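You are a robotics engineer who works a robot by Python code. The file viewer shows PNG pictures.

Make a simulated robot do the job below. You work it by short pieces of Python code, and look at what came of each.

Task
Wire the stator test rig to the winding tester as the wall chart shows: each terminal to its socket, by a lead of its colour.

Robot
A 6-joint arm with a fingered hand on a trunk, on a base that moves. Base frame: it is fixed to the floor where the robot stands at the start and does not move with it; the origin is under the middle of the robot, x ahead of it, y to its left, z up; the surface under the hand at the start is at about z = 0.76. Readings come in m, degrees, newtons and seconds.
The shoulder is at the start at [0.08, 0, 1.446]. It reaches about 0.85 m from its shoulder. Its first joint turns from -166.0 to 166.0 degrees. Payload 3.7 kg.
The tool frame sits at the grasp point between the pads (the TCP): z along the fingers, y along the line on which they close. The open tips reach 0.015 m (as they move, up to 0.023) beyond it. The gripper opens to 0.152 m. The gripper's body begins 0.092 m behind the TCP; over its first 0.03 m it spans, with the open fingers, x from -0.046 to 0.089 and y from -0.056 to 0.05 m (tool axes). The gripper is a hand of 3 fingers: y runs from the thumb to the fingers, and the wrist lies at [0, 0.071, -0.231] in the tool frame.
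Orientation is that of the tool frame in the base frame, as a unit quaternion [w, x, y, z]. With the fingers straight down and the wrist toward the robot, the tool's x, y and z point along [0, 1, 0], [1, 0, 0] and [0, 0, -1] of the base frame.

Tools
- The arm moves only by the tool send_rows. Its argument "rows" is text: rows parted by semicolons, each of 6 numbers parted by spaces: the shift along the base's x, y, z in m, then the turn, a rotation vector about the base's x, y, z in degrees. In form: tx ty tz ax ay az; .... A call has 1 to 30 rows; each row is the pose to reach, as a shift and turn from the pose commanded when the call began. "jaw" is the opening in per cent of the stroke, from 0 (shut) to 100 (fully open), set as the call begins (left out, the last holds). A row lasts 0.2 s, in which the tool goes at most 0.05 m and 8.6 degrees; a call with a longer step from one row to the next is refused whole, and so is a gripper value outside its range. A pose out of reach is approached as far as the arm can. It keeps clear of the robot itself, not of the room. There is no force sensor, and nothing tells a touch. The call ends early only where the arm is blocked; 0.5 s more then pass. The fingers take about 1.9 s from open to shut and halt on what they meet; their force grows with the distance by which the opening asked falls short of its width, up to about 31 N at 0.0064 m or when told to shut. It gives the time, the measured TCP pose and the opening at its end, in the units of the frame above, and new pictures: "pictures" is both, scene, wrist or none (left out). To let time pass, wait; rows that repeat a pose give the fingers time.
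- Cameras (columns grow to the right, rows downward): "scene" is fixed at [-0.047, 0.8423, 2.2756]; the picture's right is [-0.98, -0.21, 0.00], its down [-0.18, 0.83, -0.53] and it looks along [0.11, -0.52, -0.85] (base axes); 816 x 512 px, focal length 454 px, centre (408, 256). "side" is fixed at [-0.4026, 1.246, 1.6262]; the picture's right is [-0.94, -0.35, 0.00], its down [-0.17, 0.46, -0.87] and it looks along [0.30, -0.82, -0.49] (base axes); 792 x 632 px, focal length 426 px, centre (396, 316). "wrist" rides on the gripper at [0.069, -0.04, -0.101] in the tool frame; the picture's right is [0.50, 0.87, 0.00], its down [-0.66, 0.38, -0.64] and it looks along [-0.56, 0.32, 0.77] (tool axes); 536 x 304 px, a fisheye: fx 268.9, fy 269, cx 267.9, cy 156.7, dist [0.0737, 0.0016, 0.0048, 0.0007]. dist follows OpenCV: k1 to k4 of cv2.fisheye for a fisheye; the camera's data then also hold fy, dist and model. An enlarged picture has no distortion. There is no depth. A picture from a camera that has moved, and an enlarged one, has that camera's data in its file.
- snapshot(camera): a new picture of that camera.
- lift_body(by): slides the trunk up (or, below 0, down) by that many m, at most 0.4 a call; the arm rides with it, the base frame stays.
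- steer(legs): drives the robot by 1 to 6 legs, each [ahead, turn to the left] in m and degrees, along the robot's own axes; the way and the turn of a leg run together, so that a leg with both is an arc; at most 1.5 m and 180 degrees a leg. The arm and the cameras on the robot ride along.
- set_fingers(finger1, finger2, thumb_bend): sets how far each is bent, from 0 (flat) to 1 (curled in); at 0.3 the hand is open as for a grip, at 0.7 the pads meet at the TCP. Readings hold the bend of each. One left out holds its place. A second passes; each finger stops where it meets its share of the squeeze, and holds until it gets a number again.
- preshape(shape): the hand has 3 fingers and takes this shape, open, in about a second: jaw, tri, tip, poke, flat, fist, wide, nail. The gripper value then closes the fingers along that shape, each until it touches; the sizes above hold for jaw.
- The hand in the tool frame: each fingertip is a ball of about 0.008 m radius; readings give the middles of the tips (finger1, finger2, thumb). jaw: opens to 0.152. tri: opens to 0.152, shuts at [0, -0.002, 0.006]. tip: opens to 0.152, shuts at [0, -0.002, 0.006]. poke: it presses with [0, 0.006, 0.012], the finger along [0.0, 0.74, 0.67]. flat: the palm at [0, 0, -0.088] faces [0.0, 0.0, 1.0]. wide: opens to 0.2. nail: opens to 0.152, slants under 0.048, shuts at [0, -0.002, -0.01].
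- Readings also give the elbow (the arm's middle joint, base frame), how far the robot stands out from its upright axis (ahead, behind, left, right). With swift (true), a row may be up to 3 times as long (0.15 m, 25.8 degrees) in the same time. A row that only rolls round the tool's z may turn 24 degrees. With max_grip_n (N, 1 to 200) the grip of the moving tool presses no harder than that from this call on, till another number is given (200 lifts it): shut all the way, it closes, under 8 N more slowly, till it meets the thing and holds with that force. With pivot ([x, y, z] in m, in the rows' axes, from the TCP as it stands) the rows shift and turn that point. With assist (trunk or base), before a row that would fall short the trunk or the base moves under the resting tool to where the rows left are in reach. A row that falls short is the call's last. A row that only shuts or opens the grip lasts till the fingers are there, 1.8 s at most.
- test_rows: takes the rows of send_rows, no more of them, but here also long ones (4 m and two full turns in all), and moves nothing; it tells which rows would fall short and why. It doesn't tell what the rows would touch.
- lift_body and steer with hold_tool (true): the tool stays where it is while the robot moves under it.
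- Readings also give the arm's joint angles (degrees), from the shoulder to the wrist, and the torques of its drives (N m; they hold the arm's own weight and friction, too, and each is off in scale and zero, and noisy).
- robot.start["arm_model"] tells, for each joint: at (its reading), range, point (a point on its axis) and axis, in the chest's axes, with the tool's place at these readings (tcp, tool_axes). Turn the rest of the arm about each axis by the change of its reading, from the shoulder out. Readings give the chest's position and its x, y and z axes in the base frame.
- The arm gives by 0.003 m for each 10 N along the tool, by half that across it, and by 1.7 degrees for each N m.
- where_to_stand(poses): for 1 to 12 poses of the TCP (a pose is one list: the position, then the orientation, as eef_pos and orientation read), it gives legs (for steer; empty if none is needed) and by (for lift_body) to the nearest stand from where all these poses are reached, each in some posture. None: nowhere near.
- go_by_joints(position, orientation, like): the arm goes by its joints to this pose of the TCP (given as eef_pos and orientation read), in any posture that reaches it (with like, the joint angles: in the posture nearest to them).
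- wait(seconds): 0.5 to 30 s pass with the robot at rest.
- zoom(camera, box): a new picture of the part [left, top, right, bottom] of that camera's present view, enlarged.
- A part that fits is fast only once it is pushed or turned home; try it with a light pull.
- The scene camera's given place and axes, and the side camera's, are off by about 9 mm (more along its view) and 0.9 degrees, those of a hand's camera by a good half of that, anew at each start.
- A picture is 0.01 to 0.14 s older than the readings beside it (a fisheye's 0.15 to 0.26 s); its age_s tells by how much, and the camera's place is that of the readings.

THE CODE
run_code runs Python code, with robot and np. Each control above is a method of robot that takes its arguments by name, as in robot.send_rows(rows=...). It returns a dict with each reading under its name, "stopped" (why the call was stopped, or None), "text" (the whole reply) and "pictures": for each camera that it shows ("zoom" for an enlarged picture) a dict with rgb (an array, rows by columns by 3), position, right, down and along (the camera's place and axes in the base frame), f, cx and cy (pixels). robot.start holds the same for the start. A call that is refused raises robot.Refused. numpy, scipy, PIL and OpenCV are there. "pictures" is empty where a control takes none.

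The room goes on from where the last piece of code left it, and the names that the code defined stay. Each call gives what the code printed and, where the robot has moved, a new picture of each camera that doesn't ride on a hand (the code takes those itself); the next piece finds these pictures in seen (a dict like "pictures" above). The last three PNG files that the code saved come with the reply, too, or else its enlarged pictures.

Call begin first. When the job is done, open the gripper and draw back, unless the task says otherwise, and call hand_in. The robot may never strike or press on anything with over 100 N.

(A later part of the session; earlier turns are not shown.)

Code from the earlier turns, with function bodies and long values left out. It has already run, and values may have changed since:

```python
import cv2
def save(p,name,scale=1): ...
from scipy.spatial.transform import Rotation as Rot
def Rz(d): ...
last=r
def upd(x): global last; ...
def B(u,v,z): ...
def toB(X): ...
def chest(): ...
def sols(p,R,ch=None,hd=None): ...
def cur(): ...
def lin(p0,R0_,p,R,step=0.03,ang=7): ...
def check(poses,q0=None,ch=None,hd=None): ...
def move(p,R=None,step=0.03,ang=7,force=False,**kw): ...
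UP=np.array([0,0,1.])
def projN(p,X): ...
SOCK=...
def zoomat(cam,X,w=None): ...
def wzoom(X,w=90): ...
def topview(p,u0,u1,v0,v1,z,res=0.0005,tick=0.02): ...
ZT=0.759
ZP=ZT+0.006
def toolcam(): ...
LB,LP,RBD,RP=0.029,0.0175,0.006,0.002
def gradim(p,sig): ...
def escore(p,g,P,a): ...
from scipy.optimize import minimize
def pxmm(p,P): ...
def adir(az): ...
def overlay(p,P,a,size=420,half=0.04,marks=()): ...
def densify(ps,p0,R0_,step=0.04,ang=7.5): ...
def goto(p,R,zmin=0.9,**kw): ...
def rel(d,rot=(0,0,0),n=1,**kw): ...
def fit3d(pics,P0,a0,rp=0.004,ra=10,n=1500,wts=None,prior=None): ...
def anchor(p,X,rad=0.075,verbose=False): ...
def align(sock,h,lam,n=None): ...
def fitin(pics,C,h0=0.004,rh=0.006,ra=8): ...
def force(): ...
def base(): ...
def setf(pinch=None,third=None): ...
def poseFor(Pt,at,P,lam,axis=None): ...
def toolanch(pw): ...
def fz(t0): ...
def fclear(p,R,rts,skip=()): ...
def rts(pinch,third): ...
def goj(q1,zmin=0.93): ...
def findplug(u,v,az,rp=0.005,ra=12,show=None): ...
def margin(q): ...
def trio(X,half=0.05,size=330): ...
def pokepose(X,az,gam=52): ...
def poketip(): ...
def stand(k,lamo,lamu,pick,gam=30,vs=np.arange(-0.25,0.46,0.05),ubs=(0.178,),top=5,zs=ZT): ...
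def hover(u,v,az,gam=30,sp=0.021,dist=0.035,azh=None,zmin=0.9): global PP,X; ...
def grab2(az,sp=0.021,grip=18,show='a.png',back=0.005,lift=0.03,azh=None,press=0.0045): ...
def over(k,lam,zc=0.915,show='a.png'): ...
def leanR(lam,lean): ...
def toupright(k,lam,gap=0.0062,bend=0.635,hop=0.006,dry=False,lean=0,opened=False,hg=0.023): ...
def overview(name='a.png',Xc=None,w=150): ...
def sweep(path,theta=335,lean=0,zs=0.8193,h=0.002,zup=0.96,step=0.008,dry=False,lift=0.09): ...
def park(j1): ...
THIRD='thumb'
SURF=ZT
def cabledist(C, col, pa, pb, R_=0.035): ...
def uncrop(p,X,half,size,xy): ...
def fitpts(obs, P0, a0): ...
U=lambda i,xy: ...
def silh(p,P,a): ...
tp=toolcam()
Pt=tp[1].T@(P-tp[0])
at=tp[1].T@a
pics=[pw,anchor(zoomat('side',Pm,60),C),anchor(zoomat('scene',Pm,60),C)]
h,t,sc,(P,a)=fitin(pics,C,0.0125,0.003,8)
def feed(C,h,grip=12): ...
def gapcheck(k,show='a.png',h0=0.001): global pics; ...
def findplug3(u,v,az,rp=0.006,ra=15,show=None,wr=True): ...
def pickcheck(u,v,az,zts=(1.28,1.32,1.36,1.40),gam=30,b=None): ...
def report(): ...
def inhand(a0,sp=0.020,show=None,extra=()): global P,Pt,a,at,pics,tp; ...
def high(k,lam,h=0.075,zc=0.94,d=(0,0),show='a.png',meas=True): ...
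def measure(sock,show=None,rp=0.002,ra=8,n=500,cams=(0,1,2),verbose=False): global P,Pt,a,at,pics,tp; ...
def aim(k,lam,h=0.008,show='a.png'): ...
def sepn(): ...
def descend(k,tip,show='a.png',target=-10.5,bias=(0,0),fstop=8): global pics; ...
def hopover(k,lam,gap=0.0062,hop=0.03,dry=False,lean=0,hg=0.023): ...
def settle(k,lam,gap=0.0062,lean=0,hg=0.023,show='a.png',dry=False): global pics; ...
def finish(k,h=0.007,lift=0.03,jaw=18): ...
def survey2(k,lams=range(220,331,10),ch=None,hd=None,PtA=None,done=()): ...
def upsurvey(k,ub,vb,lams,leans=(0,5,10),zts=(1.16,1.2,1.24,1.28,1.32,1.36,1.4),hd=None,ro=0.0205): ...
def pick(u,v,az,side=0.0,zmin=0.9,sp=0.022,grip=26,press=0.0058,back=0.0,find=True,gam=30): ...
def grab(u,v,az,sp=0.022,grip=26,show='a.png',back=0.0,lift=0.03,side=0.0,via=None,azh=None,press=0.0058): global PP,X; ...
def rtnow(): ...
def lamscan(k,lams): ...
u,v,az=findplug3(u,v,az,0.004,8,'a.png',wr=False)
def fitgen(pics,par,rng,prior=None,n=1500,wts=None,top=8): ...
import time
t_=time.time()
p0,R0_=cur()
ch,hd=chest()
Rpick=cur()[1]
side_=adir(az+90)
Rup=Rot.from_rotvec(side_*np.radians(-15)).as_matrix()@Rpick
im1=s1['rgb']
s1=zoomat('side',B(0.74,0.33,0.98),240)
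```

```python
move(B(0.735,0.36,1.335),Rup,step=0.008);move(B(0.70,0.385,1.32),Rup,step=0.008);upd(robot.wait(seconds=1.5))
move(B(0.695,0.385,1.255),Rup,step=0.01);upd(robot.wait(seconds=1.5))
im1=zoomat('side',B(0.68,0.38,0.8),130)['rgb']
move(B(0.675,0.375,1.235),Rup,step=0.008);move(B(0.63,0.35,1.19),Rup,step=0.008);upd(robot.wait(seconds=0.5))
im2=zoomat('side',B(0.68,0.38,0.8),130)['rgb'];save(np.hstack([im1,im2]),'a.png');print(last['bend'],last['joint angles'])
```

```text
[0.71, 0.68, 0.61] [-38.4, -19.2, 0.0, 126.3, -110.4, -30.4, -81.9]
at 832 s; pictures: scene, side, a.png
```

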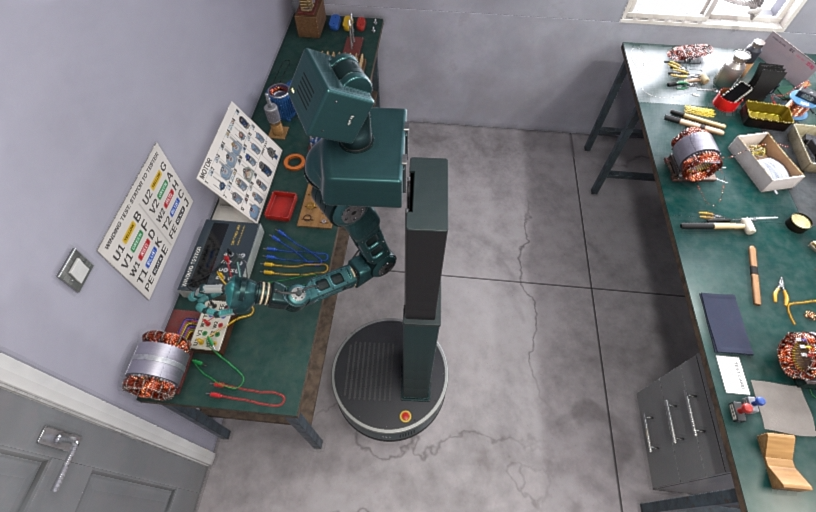

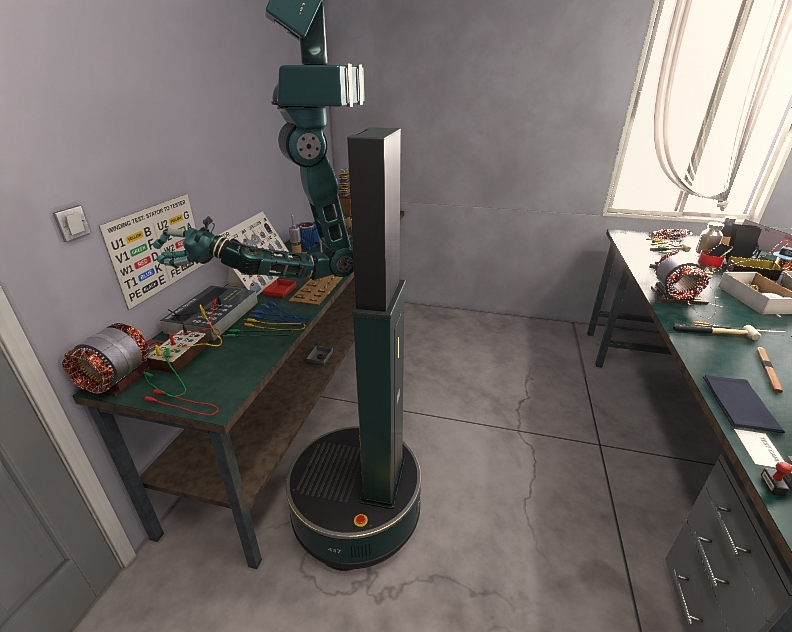

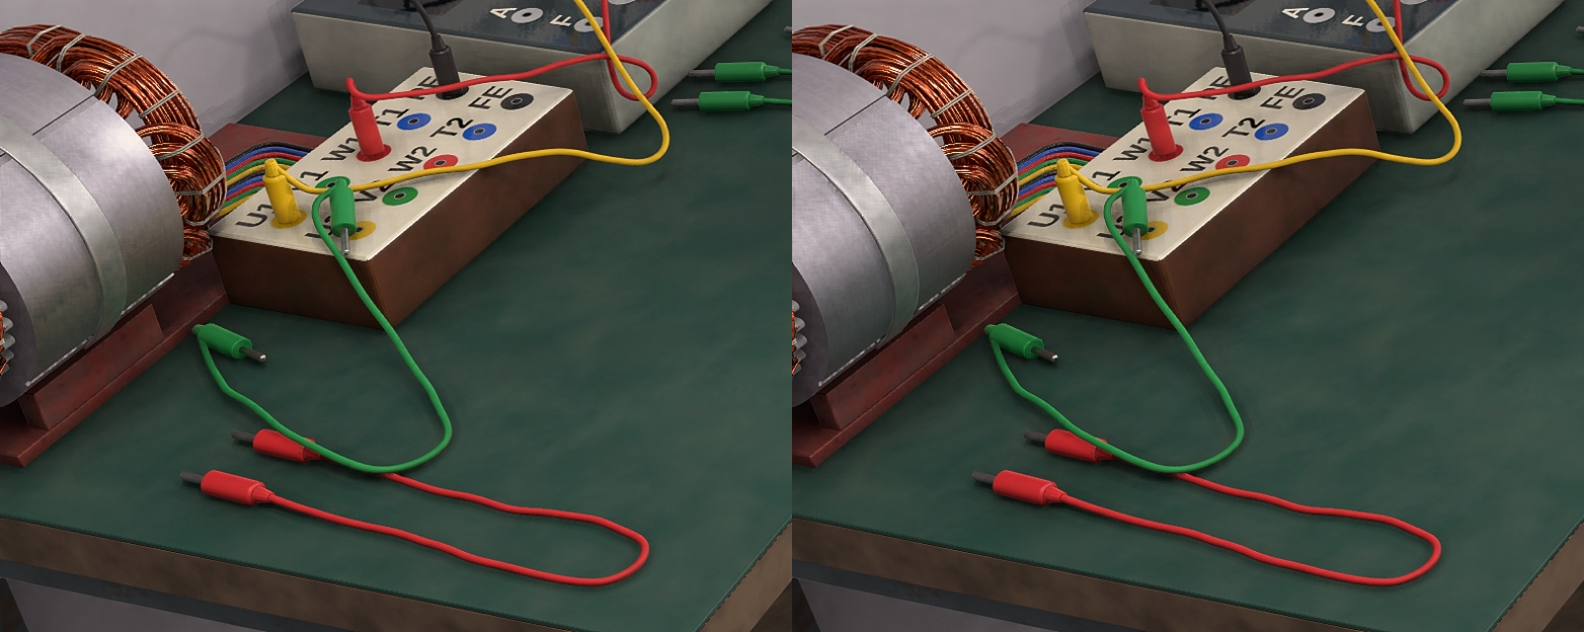

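```python
print(last['chest position'])
goj(np.array([30,12,0,128,-20,-100,-60.]));upd(robot.wait(seconds=0.5))
s1=zoomat('side',B(0.72,0.37,0.79),130);s2=zoomat('scene',B(0.72,0.37,0.79),130)
save(np.hstack([topview(s2,0.58,0.86,0.24,0.52,ZP,0.0004),topview(s2,0.58,0.86,0.24,0.52,0.815,0.0004)]),'b.png')
save(np.hstack([s1['rgb'][60:572,:],s2['rgb'][:,130:700]]),'a.png')
```

```text
[0.1531, 0.2071, 1.4704]
at 837 s; pictures: scene, side, b.png, a.png
```

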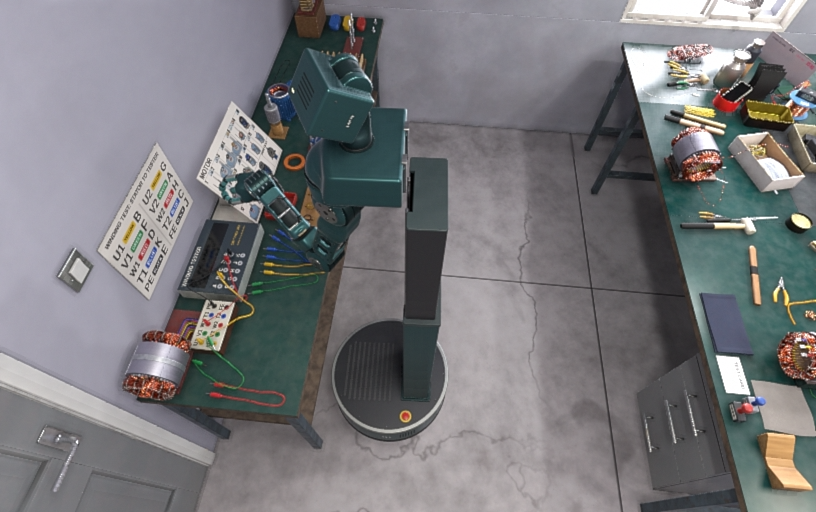

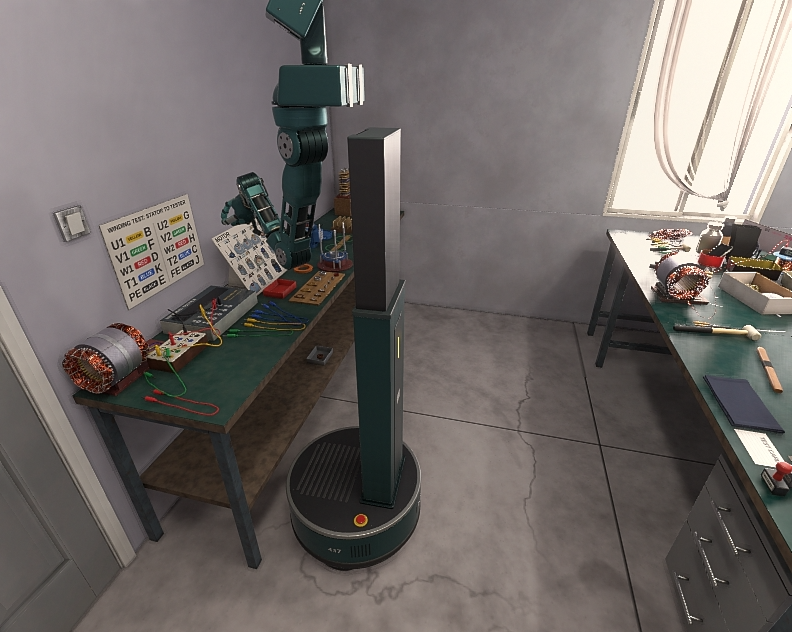

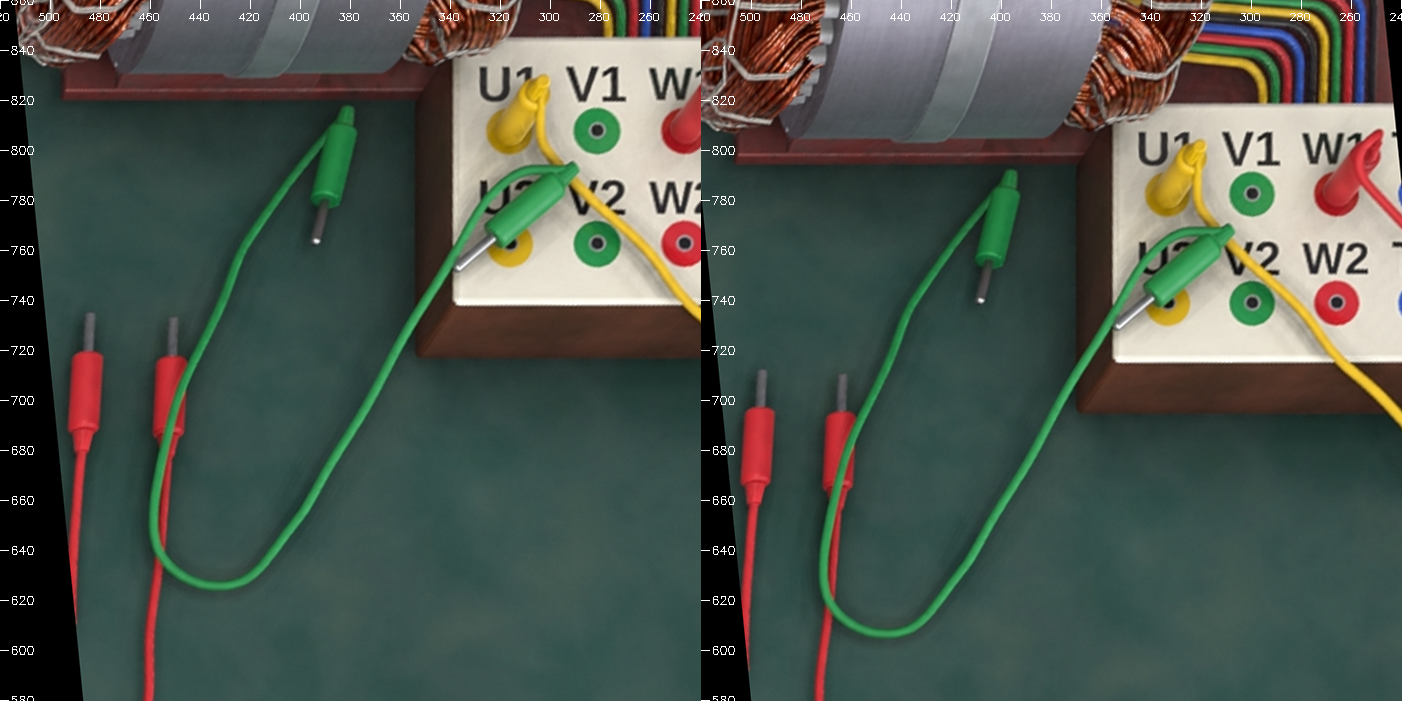

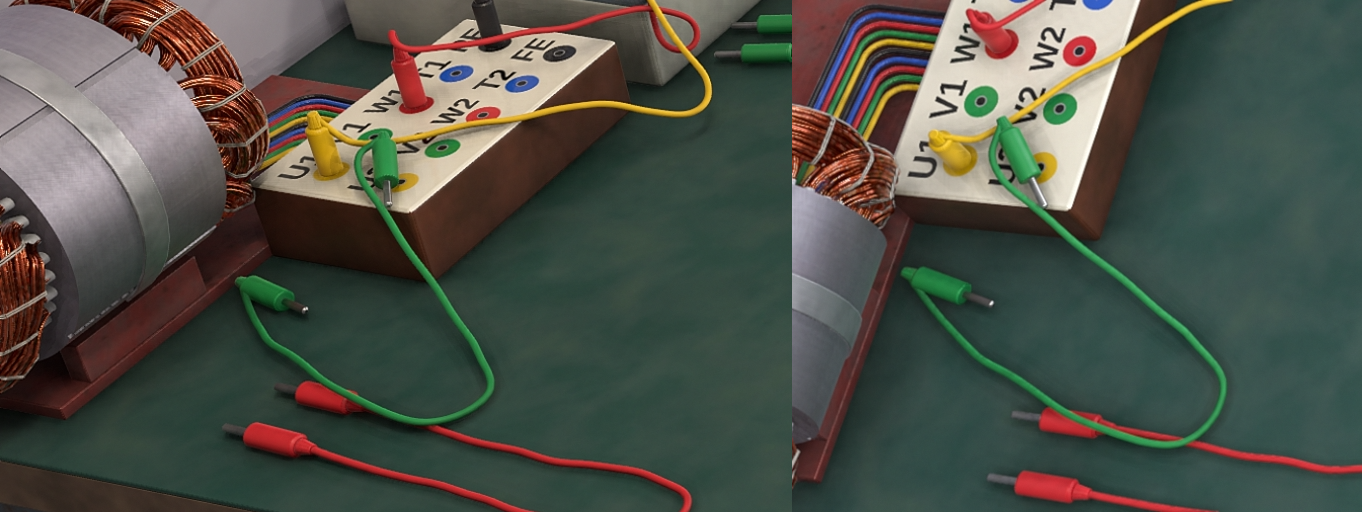

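```python
robot.preshape(shape='poke');upd(robot.wait(seconds=0.5))
path=[(0.655,0.425),(0.56,0.405),(0.46,0.385)]
ch,hd=chest()
for zt in (1.3,1.35,1.4):
  for gam in (52,65):
    for azp in (-30,-10,10,30,50):
        ps=[pokepose(B(*x,ZT+0.011),azp,gam) for x in path];c_=np.r_[ch[:2],zt];q=sols(*ps[0],c_,hd)
        if not q: continue
        r_=[check(densify(ps[1:],*ps[0]),q_,c_,hd) for q_ in q];r_=[x for x in r_ if x['ok']]
        if r_: b_=max(r_,key=lambda x:x['margin']);print(zt,gam,azp,b_['margin'],b_['q'])
```

```text
1.3 52 -30 2.1 [ -81.3   -0.1    0.    87.7  -75.9 -112.9  -82.2]
1.3 52 -10 17.4 [-85.5 -11.3   0.   99.  -77.6 -97.6 -86. ]
1.3 52 10 16.9 [-84.7 -22.8   0.  107.5 -78.9 -76.7 -87.3]
1.3 65 -30 6.6 [ -74.3   -3.     0.   100.   -65.9 -108.4  -89.2]
1.3 65 -10 23.3 [-76.1 -12.4   0.  109.  -65.  -91.7 -96.5]
1.3 65 10 16.0 [ -72.3  -21.8    0.   116.   -61.3  -69.5 -105.1]
1.35 52 -30 5.4 [ -81.3    2.4    0.    73.6  -71.5 -109.6  -70.1]
1.35 52 -10 19.9 [-85.5  -9.1   0.   85.7 -76.4 -95.1 -75.1]
1.35 52 10 19.2 [-84.7 -20.2   0.   94.4 -81.5 -74.9 -76.7]
1.35 65 -30 11.3 [ -74.3   -2.1    0.    88.1  -63.1 -103.7  -78.9]
1.35 65 -10 27.8 [-76.1 -11.5   0.   97.2 -65.1 -87.2 -86.7]
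1.35 65 10 17.0 [-72.3 -20.5   0.  104.2 -65.3 -64.8 -94.9]
1.4 52 -10 22.8 [-85.5  -4.9   0.   69.4 -75.6 -92.2 -63.4]
1.4 52 10 23.4 [-84.7 -16.    0.   79.1 -84.6 -73.6 -65.2]
1.4 65 -30 16.9 [-74.3   0.7   0.   73.6 -61.1 -98.1 -68.3]
1.4 65 -10 31.2 [-76.1  -8.9   0.   83.6 -66.  -82.6 -76.5]
1.4 65 10 19.6 [-72.3 -17.7   0.   90.8 -70.4 -60.8 -83.8]
at 839 s; pictures: scene, side
```

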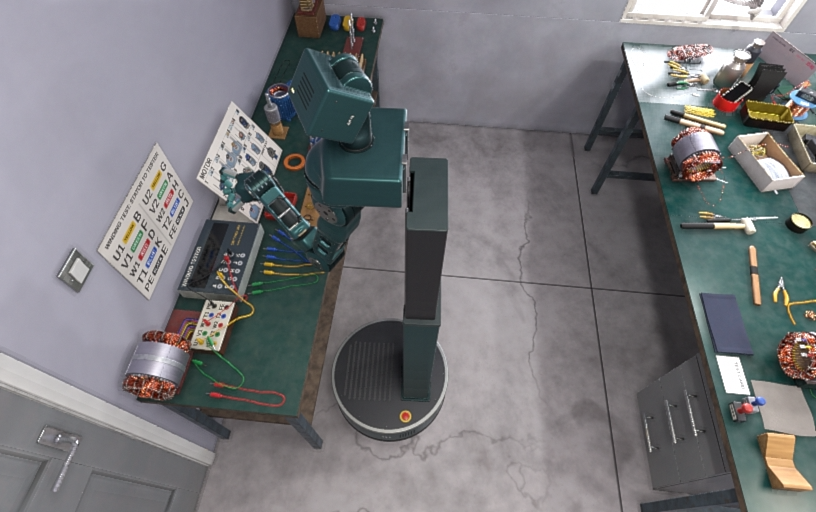

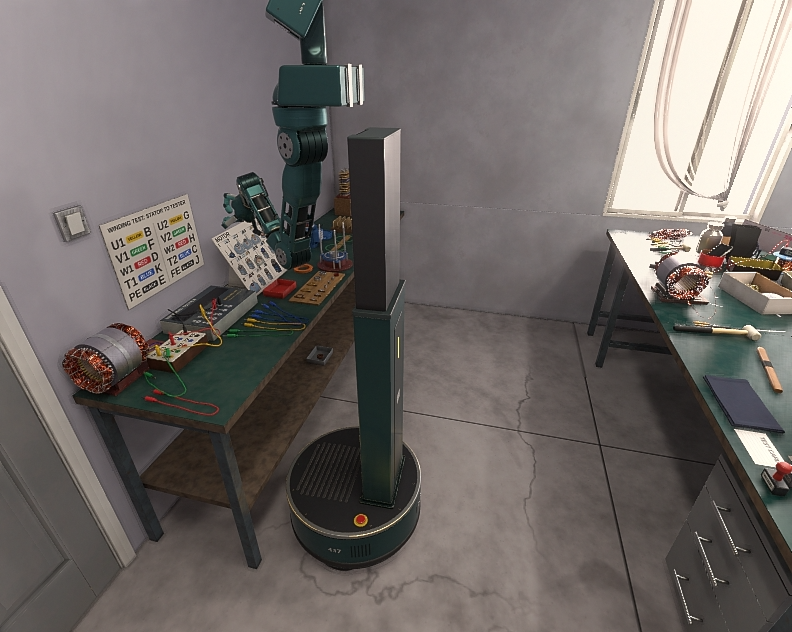

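```python
def poke(path,az=-10,h=0.012,gam=52,zmin=0.86,stay=False,down=True):
    Xp=B(*path[0],SURF+h);p,R=pokepose(Xp,az,gam)
    if down:
        goto(p+UP*0.04,R,zmin);upd(robot.wait(seconds=0.5));rel(Xp+UP*0.014-poketip(),n=3);upd(robot.wait(seconds=0.5));rel(Xp-poketip(),n=3);upd(robot.wait(seconds=0.5))
        e=poketip()-Xp;print('poke start',(toB(e)*1000).round(1))
        if e[2]>0.005: rel(UP*0.02);raise Exception('poke stopped high')
    for a_,b_ in zip(path[:-1],path[1:]):
        d=B(b_[0]-a_[0],b_[1]-a_[1],0);dz=np.clip(SURF+h-poketip()[2],-0.002,0.002) if np.linalg.norm(d)>0.04 else 0
        rel(d+UP*dz,n=min(30,int(np.linalg.norm(d)/0.005)+1))
    if not stay: rel(-d/np.linalg.norm(d)*0.003+UP*0.002);rel(UP*0.06,n=4)
def look(Xc,w=140,name='a.png'):
    s1=zoomat('side',Xc,w);s2=zoomat('scene',Xc,w);save(np.hstack([s1['rgb'][60:572,:],s2['rgb'][:,130:700]]),name);return s1,s2
goj(np.array([-35,12,0,128,-20,-100,-60.]));upd(robot.lift_body(by=-0.11))
poke([(0.657,0.425),(0.56,0.405),(0.50,0.392)],az=-5,h=0.0105,gam=55,zmin=0.9,stay=True)
upd(robot.wait(seconds=0.5));_=look(B(0.66,0.37,0.78),170)
```

```text
poke start [-1.2 -0.2  0.2]
at 861 s; pictures: scene, side, a.png
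```

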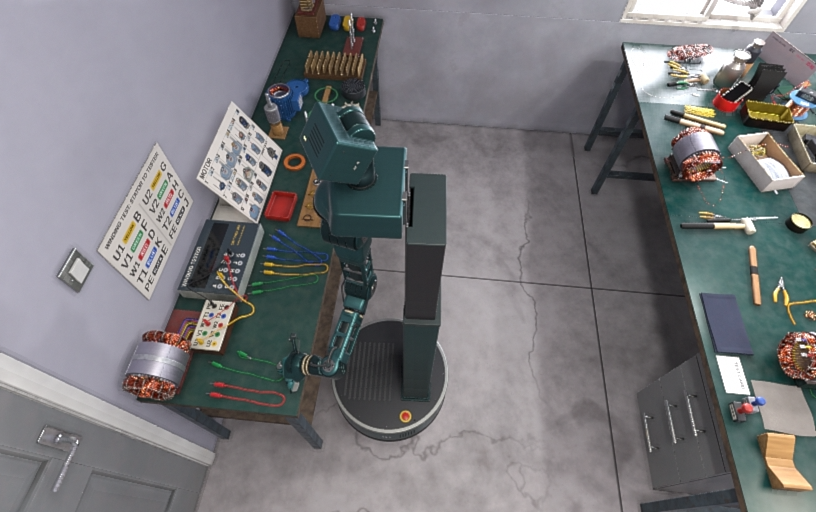

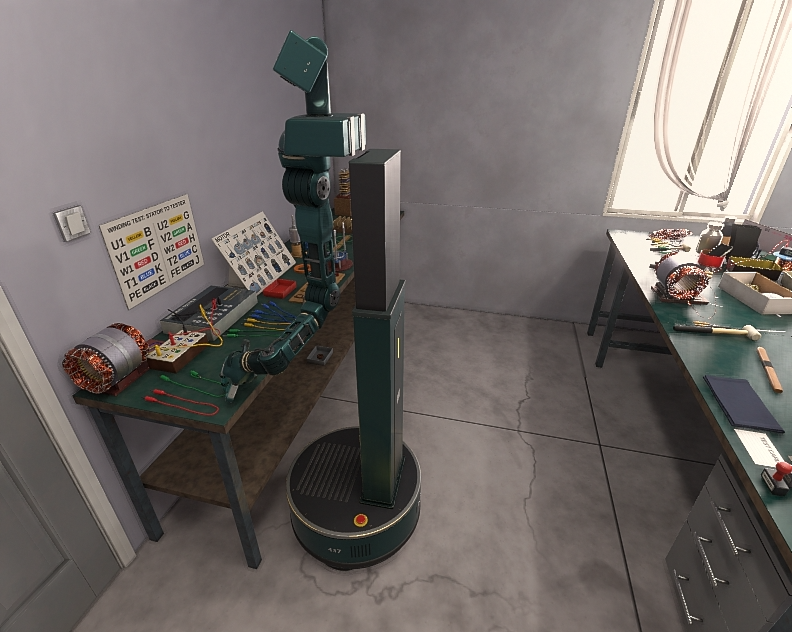

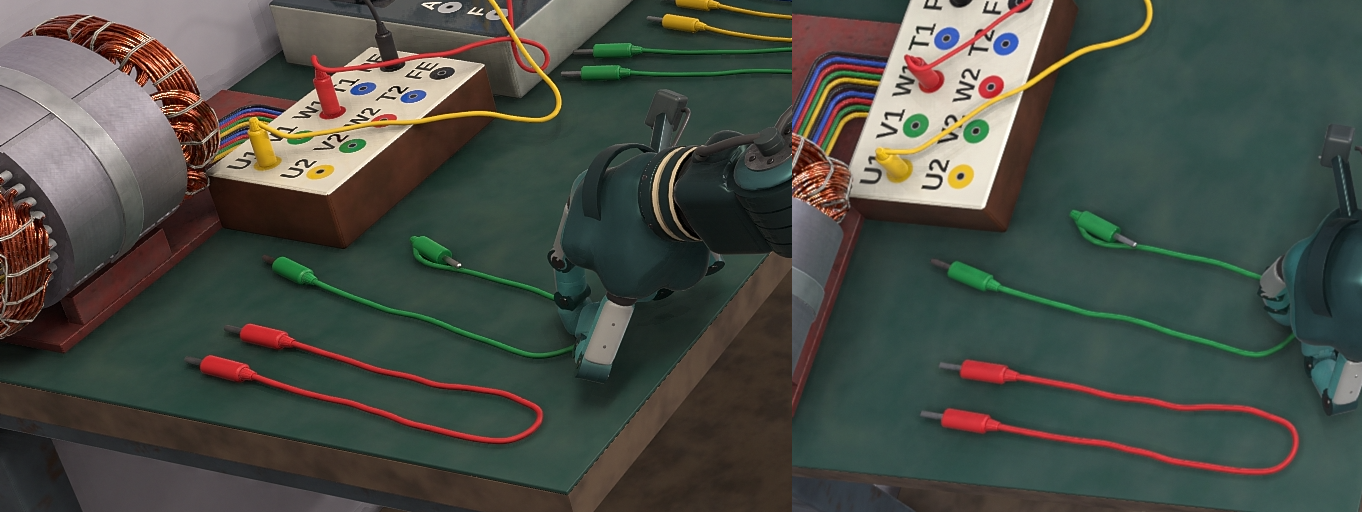

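```python
poke([(0.50,0.392),(0.455,0.395)],az=-5,h=0.0105,gam=55,down=False)
upd(robot.wait(seconds=0.5));s2=zoomat('scene',B(0.62,0.38,0.77),150);save(topview(s2,0.44,0.8,0.24,0.52,ZP,0.0005),'a.png')
```

```text
at 865 s; pictures: scene, side, a.png
```

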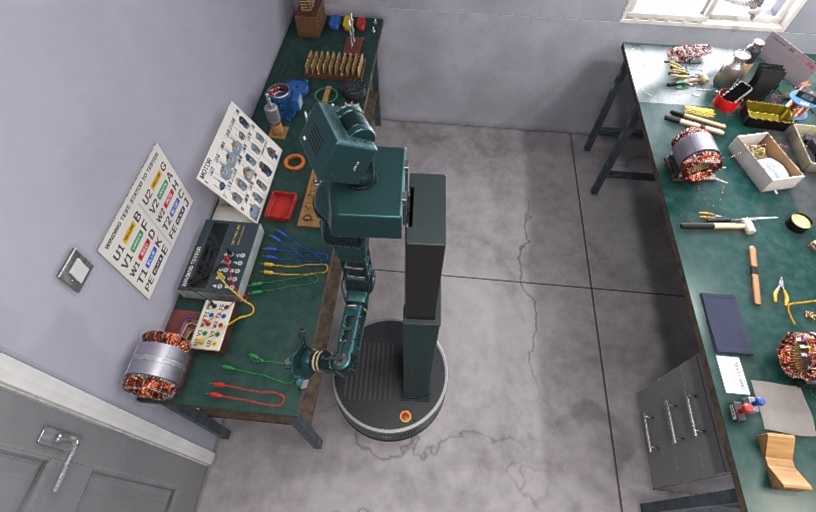

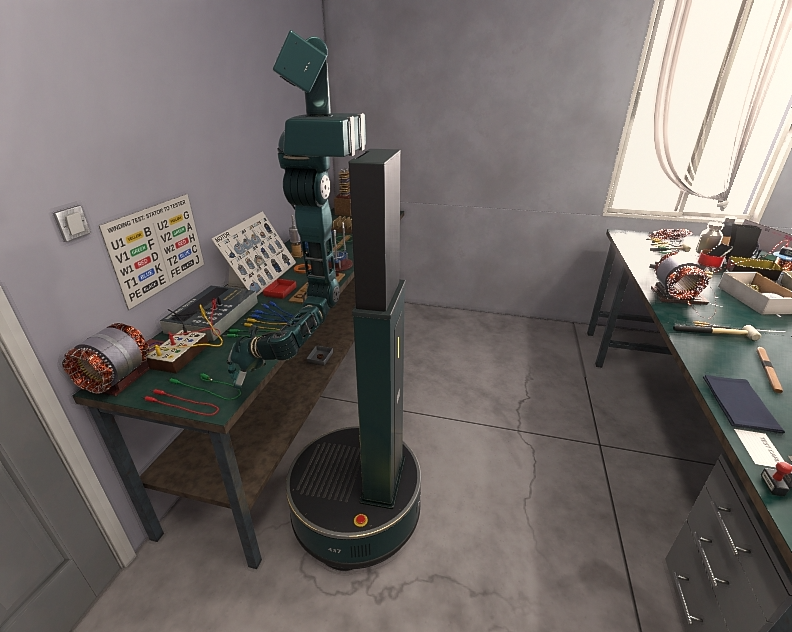

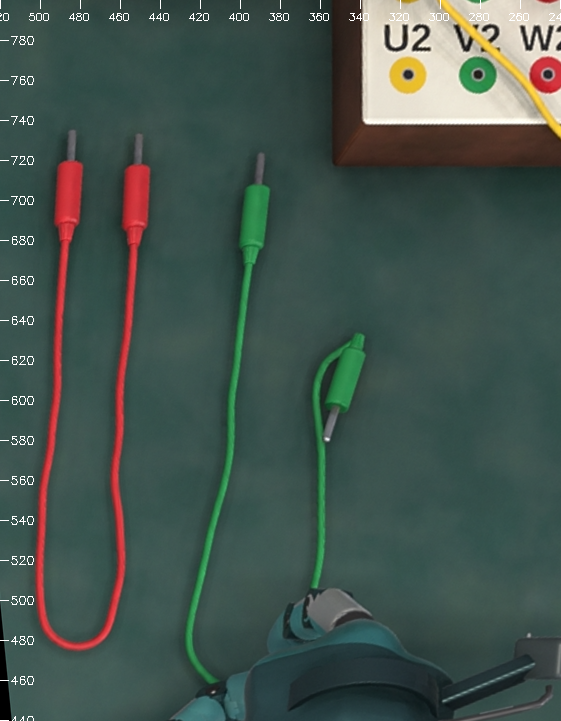

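```python
robot.preshape(shape='tip');rel(UP*0.05,n=3);upd(robot.wait(seconds=0.5))
u,v,az=findplug(0.706,0.391,-7)
off=pick(u,v,az,sp=0.0215,find=False,zmin=0.86)
```

```text
plug [ 0.7057  0.3914 -5.9548  0.5558]
hover q [-46.7, 9.7, 0.0, 48.2, -119.0, -67.4, -49.1]
wrist fit [ 0.7051  0.3918 -6.3143  0.602 ]
at [-1.1  0.9  2.2]
down [ 2.   0.1 -0.6]
[0.66, 0.65, 0.6] [6.2 1.5 0.7]
[0.65, 0.65, 0.6] [[0.0098, 0.006, 0.0119], [-0.0114, 0.0073, 0.0109], [0.0002, -0.0277, 0.0056]]
inhand sc 0.39 gamma 24.7 yaw -4.2 sp 19.5 off 4.5 side 0.3
at 885 s; pictures: scene, side, a.png
```

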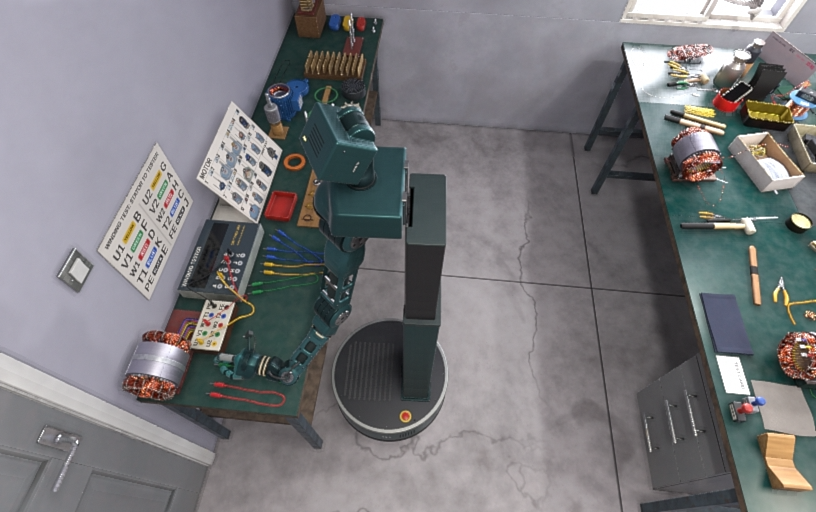

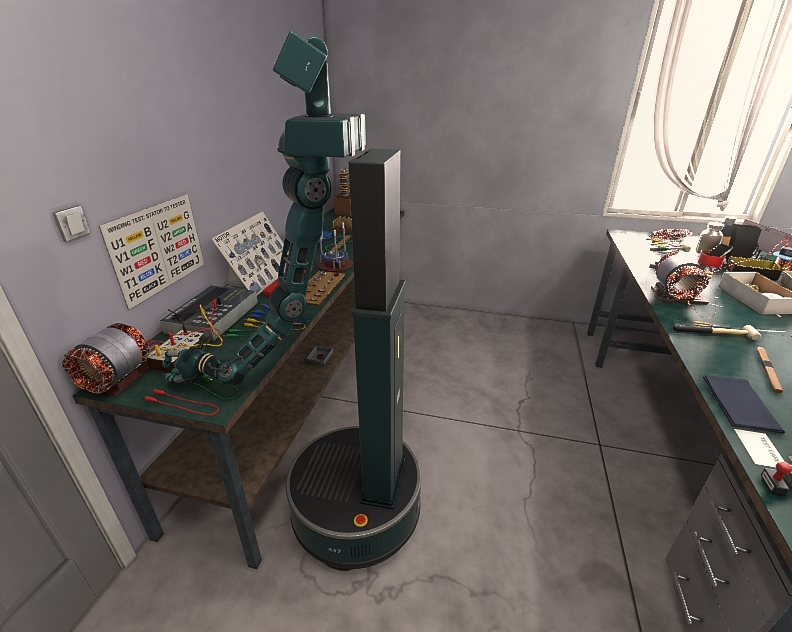

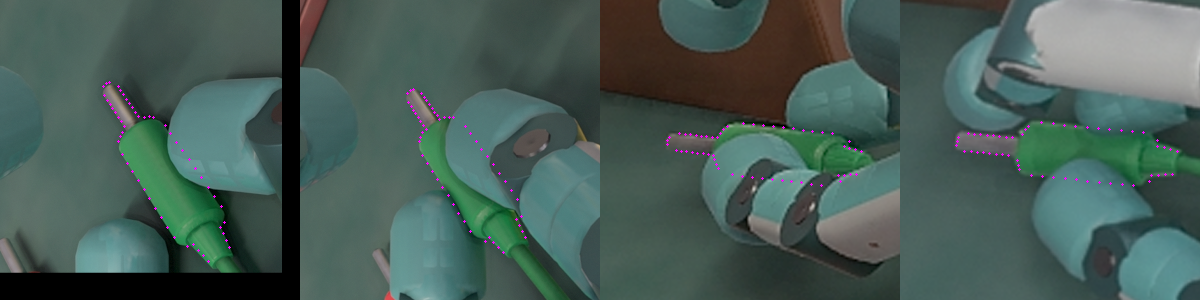

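```python
setf(None,0.64);lamscan('V1',range(224,241,4))
high('V1',240,0.042,0.905,(0,0),'b.png')
align('V1',0.028,232);measure('V1',rp=0.002,ra=5)
tip=aim('V1',232);report()
```

```text
224 (4.6, 'W1') (7.2, 'W1') [14] []
228 (5.8, 'W1') (8.6, 'W1') [15] [1]
232 (6.5, 'W1') (6.7, 'W1') [17] [2]
236 (4.2, 'W1') (4.4, 'W1') [18] [4]
240 (1.9, 'W1') (2.1, 'W1') [16] [5]
carry twist 74 {'ok': np.True_, 'margin': np.float64(2.2), 'clear': (0.06713782862605683, 'table', 0), 'jump': 5, 'q': array([  -3.3,   43.9,    0. ,   52.4,  -10.9, -108.1,  -58.7])}
path clear (25.4, 'W1')
[0.65, 0.64, 0.64] [-3.2, 44.1, 0.0, 51.9, -10.9, -107.9, -58.8]
V1 tip [-0.8  0.2 38.6] tilt [-4.5 -0.4] sc 0.49 moved 2.3mm 4.3deg [2, 7, 7] [0.65, 0.64, 0.64]
gamma 27.0 yaw -0.5 sp 21.0 off 5.0 side -0.0
V1 tip [-0.6  1.3 28.6] tilt [ 0.1 -0. ] sc 0.44 moved 1.4mm 0.3deg [2, 7, 6] [0.65, 0.64, 0.64]
V1 tip [0.1 0.  7.8] tilt [0.3 0.2] sc 0.34 moved 2.4mm 0.3deg [2, 6, 5] [0.65, 0.64, 0.64]
gamma 27.1 yaw -0.6 sp 20.8 off 4.9 side 1.7
at 899 s; pictures: scene, side, b.png, a.png
```

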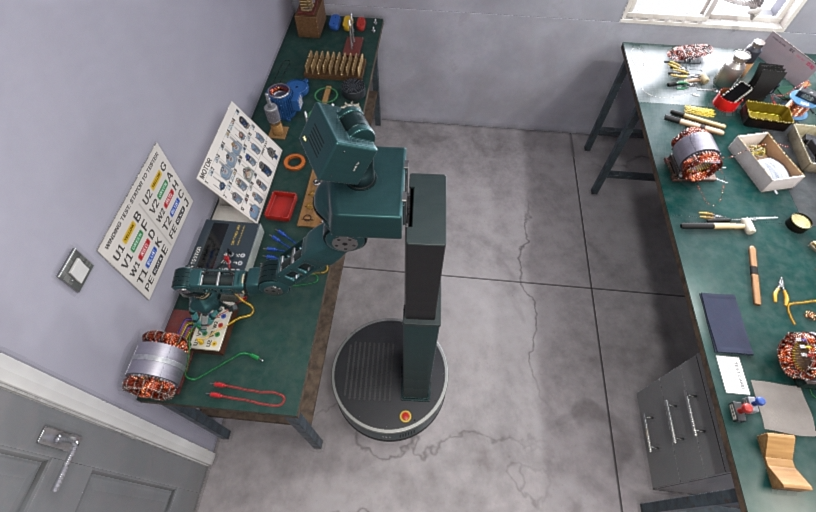

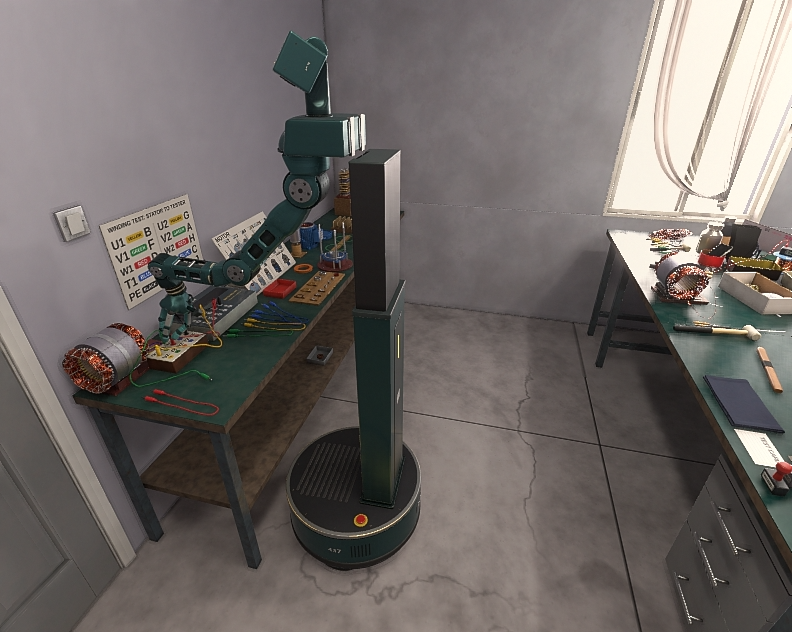

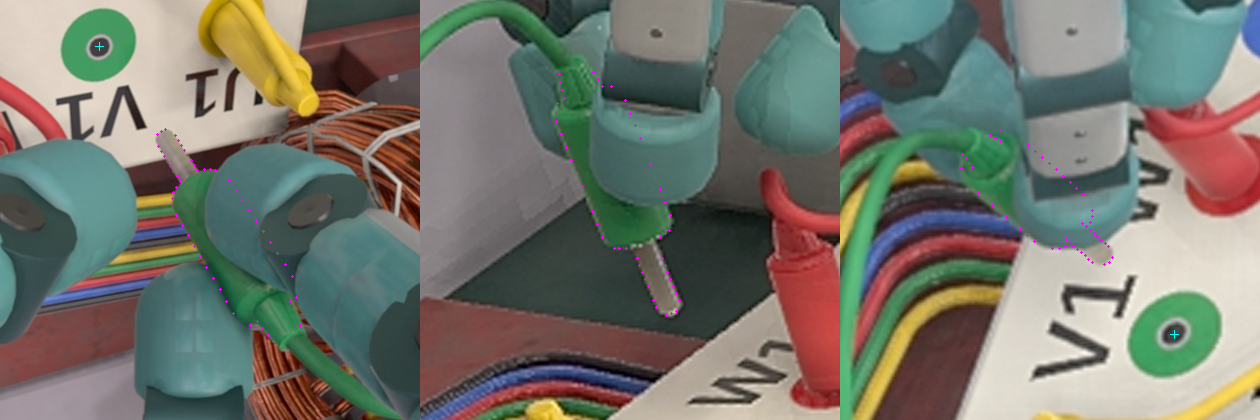

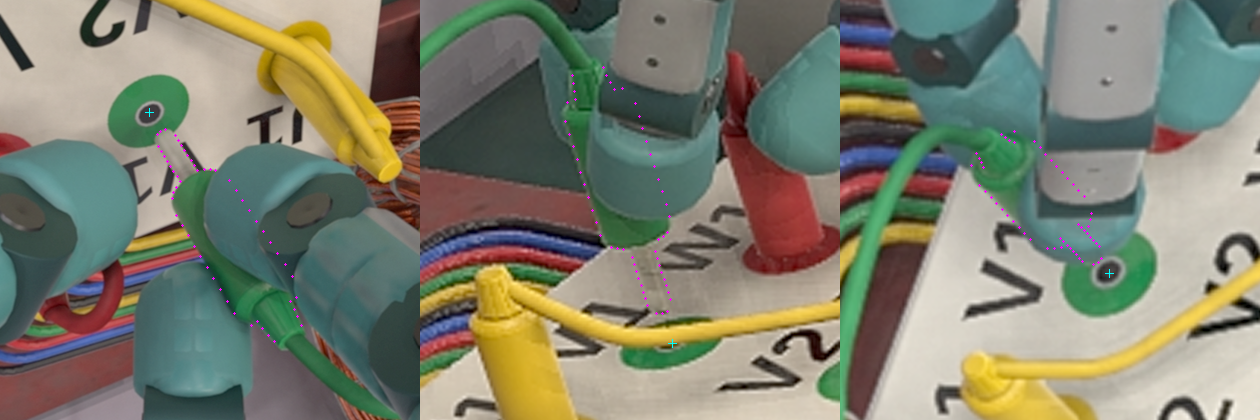

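```python
def close_look(k,show='a.png',half=0.018):
    global pics,P,a,tp,Pt,at
    C=SOCK[k];upd(robot.wait(seconds=0.5));tp=toolcam();P0=tp[0]+tp[1]@Pt;a0=tp[1]@at
    pics=[anchor(p,C) for p in [wzoom(P0-a0*0.004,160),zoomat('side',P0,70),zoomat('scene',P0,70)]]
    P,a,sc=fit3d(pics,P0,a0,0.0015,2.5,250);Pt=tp[1].T@(P-tp[0]);at=tp[1].T@a;tip=toB(P+a*LP-C)*1000
    print(k,'close tip',tip.round(1),'tilt',np.degrees(toB(a)[:2]).round(1),'sc %.2f'%sc)
    if show:
        Z=C+UP*0.009;ims=[]
        for p in pics:
            c=projN(p,Z);size=420;kk=size/(2*half*1000*pxmm(p,Z));M=np.array([[kk,0,size/2-kk*c[0]],[0,kk,size/2-kk*c[1]]])
            im=cv2.warpAffine(p['rgb'],M,(size,size),flags=cv2.INTER_CUBIC);T=lambda X_:tuple(int(round(t)) for t in M@np.r_[projN(p,X_),1])
            for uu in silh(p,P,a)[0]: cv2.circle(im,tuple(int(round(t)) for t in M@np.r_[uu,1]),1,(255,0,255),-1)
            cv2.drawMarker(im,T(C),(0,255,255),cv2.MARKER_CROSS,11,1);cv2.drawMarker(im,T(P+a*(P[2]-C[2])/-a[2]),(255,0,0),cv2.MARKER_TILTED_CROSS,9,1);ims.append(im)
        save(np.hstack(ims),show)
    return tip
rel(-B(tip[0],tip[1],tip[2]-3.0)*0.001,n=2);tip=close_look('V1')
```

```text
V1 close tip [ 0.1 -0.   3.2] tilt [-0.2  0.2] sc 0.34
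at 900 s; pictures: scene, side, a.png
```

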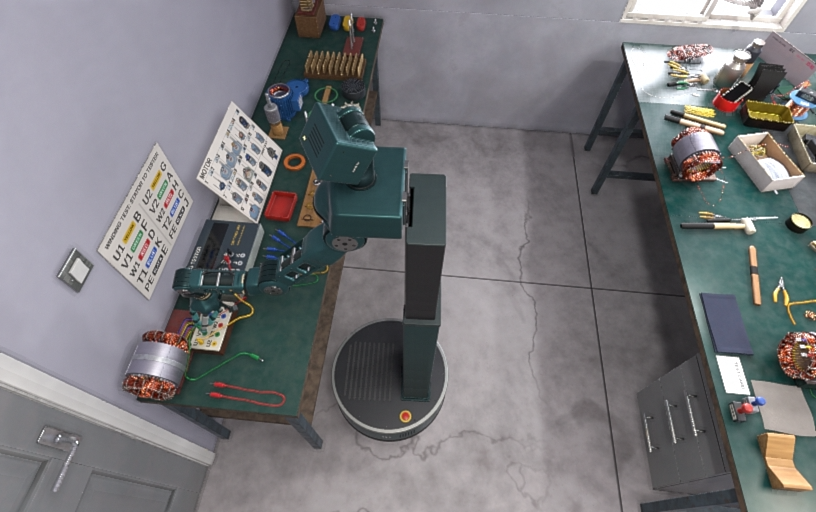

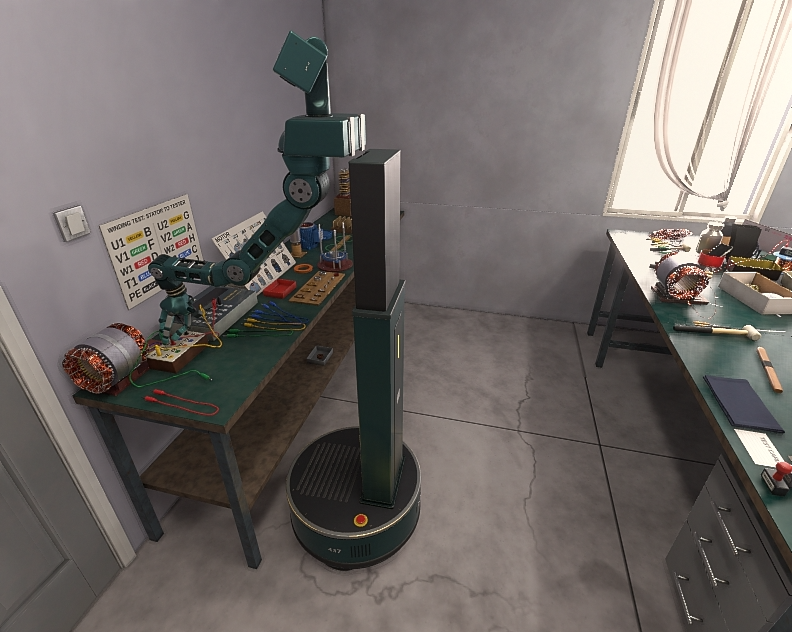

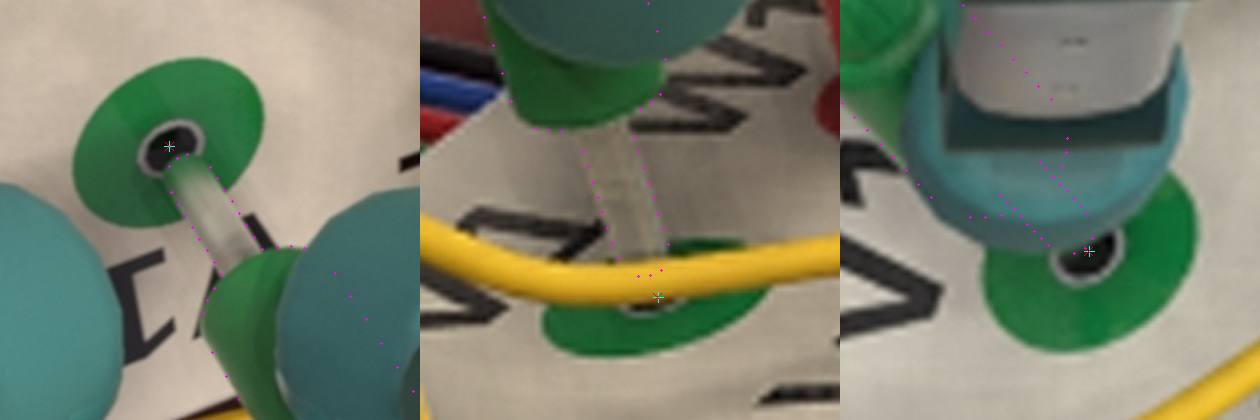

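```python
def creep(k,tip,target=-10.5,fstop=3.8,show='a.png',fit=True):
    global pics
    C=SOCK[k];z0=np.mean([tp[0][2],cur()[0][2]]);t0=force()[1];s0=sepn();log=[];first=True
    for i in range(9):
        d=np.array([0,0,-0.002])
        if first: d=-B(tip[0],tip[1],max(2,tip[2]))*0.001;first=False
        rel(d,n=1);upd(robot.wait(seconds=0.5));z=tip[2]+(np.mean([toolcam()[0][2],cur()[0][2]])-z0)*1000;F=fz(t0);log.append('%.1f/%.1fN/%.1f'%(z,F,sepn()))
        if z<target+1 or (F>fstop and z<-2.5) or (F>min(fstop,3.2) and z>=-1.5) or s0-sepn()>1.2: break
    print('creep',log)
    Pm=C+UP*0.02;pics=[anchor(p,C) for p in [wzoom(Pm,150),zoomat('side',Pm,60),zoomat('scene',Pm,60)]]
    h,t,sc,(P_,a_)=fitin(pics,C,min(0.0135,LP+z*0.001),0.005,8);print('gap %.1f'%(h*1000),t.round(1),round(sc,2))
    save(np.hstack([overlay(p,P_,a_,400,0.035) for p in pics]),show);return h
h=creep('V1',tip)
```

```text
creep ['0.3/-0.6N/22.5', '-1.7/-1.7N/22.5', '-4.0/-0.6N/22.5', '-4.3/1.6N/22.5', '-6.9/3.6N/22.5', '-9.0/-0.9N/15.7']
gap 11.0 [-3.4 -2.4] 0.29
at 906 s; pictures: scene, side, a.png
```

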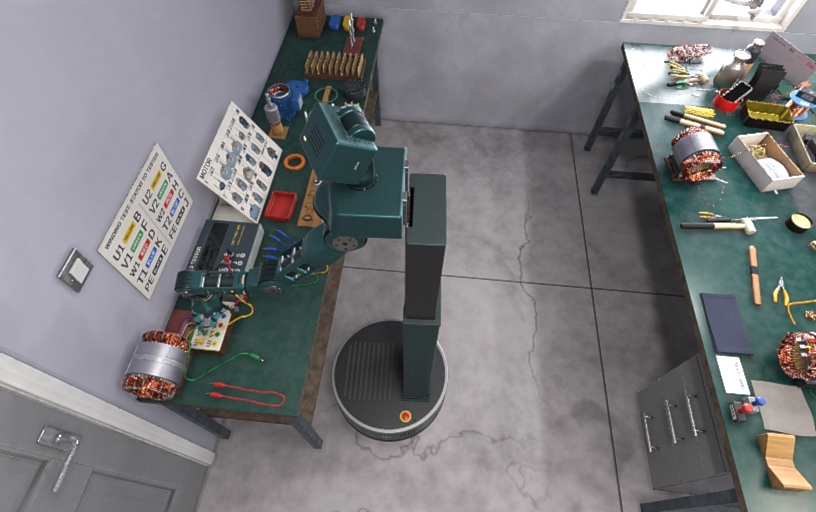

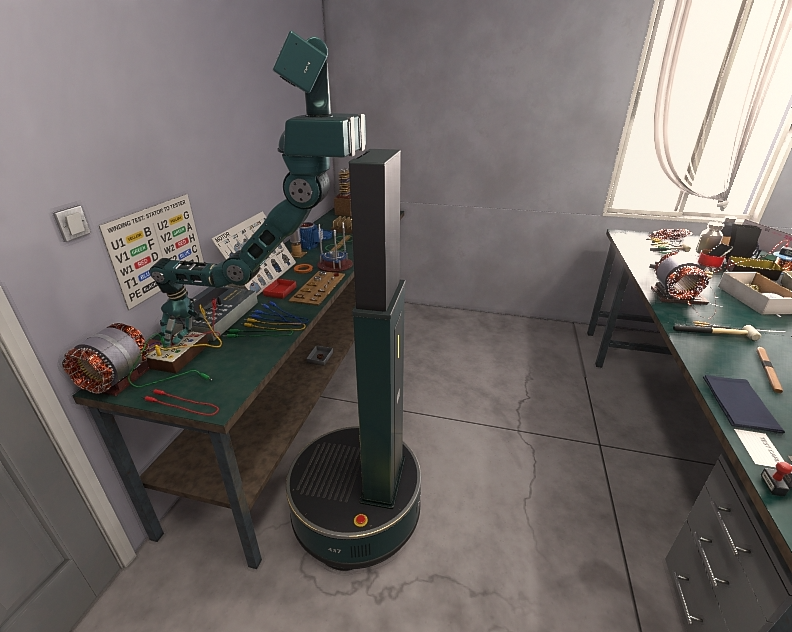

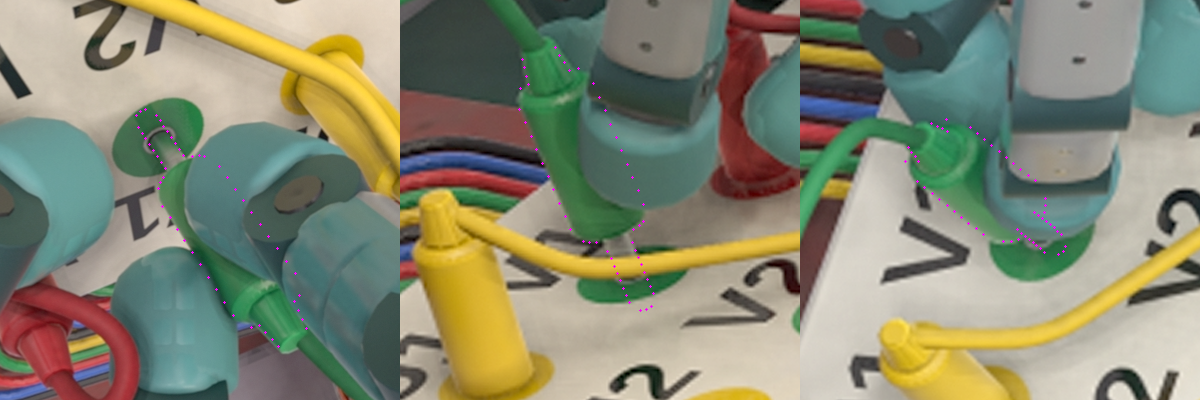

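```python
def nominal2(g,sp,off):
    T=Rz(0 if THIRD=='thumb' else 120);a_=T@np.array([0,-np.sin(np.radians(g)),np.cos(np.radians(g))]);s=T@np.array([0,np.cos(np.radians(g)),np.sin(np.radians(g))])
    return T@np.array([0,0.0063,0.007])+s*off+a_*sp,a_
def goanch(p,R,C,tol=0.0006,n=3):
    for i in range(n):
        upd(robot.wait(seconds=0.5));pw=anchor(wzoom(C+UP*0.012,160),C);t,Rt=toolanch(pw);d=p-t;rv=np.degrees(Rot.from_matrix(R@Rt.T).as_rotvec())
        if np.linalg.norm(d[:2])<tol and abs(d[2])<0.0015 and np.linalg.norm(rv)<1.5: break
        big=np.linalg.norm(d)>0.003;rel(d*(1 if big else 0.8),rv if np.linalg.norm(rv)>1.5 else (0,0,0),n=max(1,int(np.ceil(max(np.linalg.norm(d)/0.006,np.linalg.norm(rv)/3)))))
    print('goanch',(toB(d)*1000).round(1),pw['anch']);return pw
def regrip(k,lam,h,gam=24,sp=0.023,off=0.0,grip=30,opened=False,bend=0.642):
    global Pt,at,pics
    C=SOCK[k]
    if not opened: rel(adir(lam)*0.001+UP*0.002);setf(bend,0.64);upd(robot.wait(seconds=0.5))
    Pm=C+UP*0.02;pics=[anchor(p,C) for p in [wzoom(Pm,150),zoomat('side',Pm,60),zoomat('scene',Pm,60)]]
    h,t,sc,(P_,a_)=fitin(pics,C,h,0.003,6);print('gap %.1f'%(h*1000),t.round(1),round(sc,2))
    G=P_-a_*sp;lean=np.r_[(G-C)[:2],0];Pt,at=nominal2(gam,sp,off);p,R=poseFor(Pt,at,C+UP*h+lean,lam)
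    print('clear',fclear(p,R,[0.0205]*3,[k]),fclear(p-lean-UP*h,R,rts(0.013,0.02),[k]),check(lin(*cur(),p,R)+[(p-UP*0.03,R)])['margin'])
    pw=goanch(p,R,C);save(np.hstack([overlay(q,P_,a_,400,0.035) for q in [pw,zoomat('side',Pm,60),zoomat('scene',Pm,60)]]),'b.png')
    rel([0,0,0],max_grip_n=grip);setf(0.715);upd(robot.wait(seconds=0.5));print(last['bend'],last['fingertips'],'sep %.1f'%sepn())
    if np.linalg.norm(lean)>0.0007: rel(-lean)
    save(trio(Pm,0.035,400),'a.png');return h
C=SOCK['V1'];h=regrip('V1',232,h)
```

```text
gap 12.3 [-1.2 -2.5] 0.34
clear (5.3, 'W1') (2.4, 'rig') 14.7
goanch [-0.5 -0.4  0.6] 1
[0.67, 0.67, 0.64] [[0.0114, 0.0063, 0.0081], [-0.0111, 0.0062, 0.008], [0.0001, -0.0198, 0.0061]] sep 22.5
at 914 s; pictures: scene, side, b.png, a.png
```

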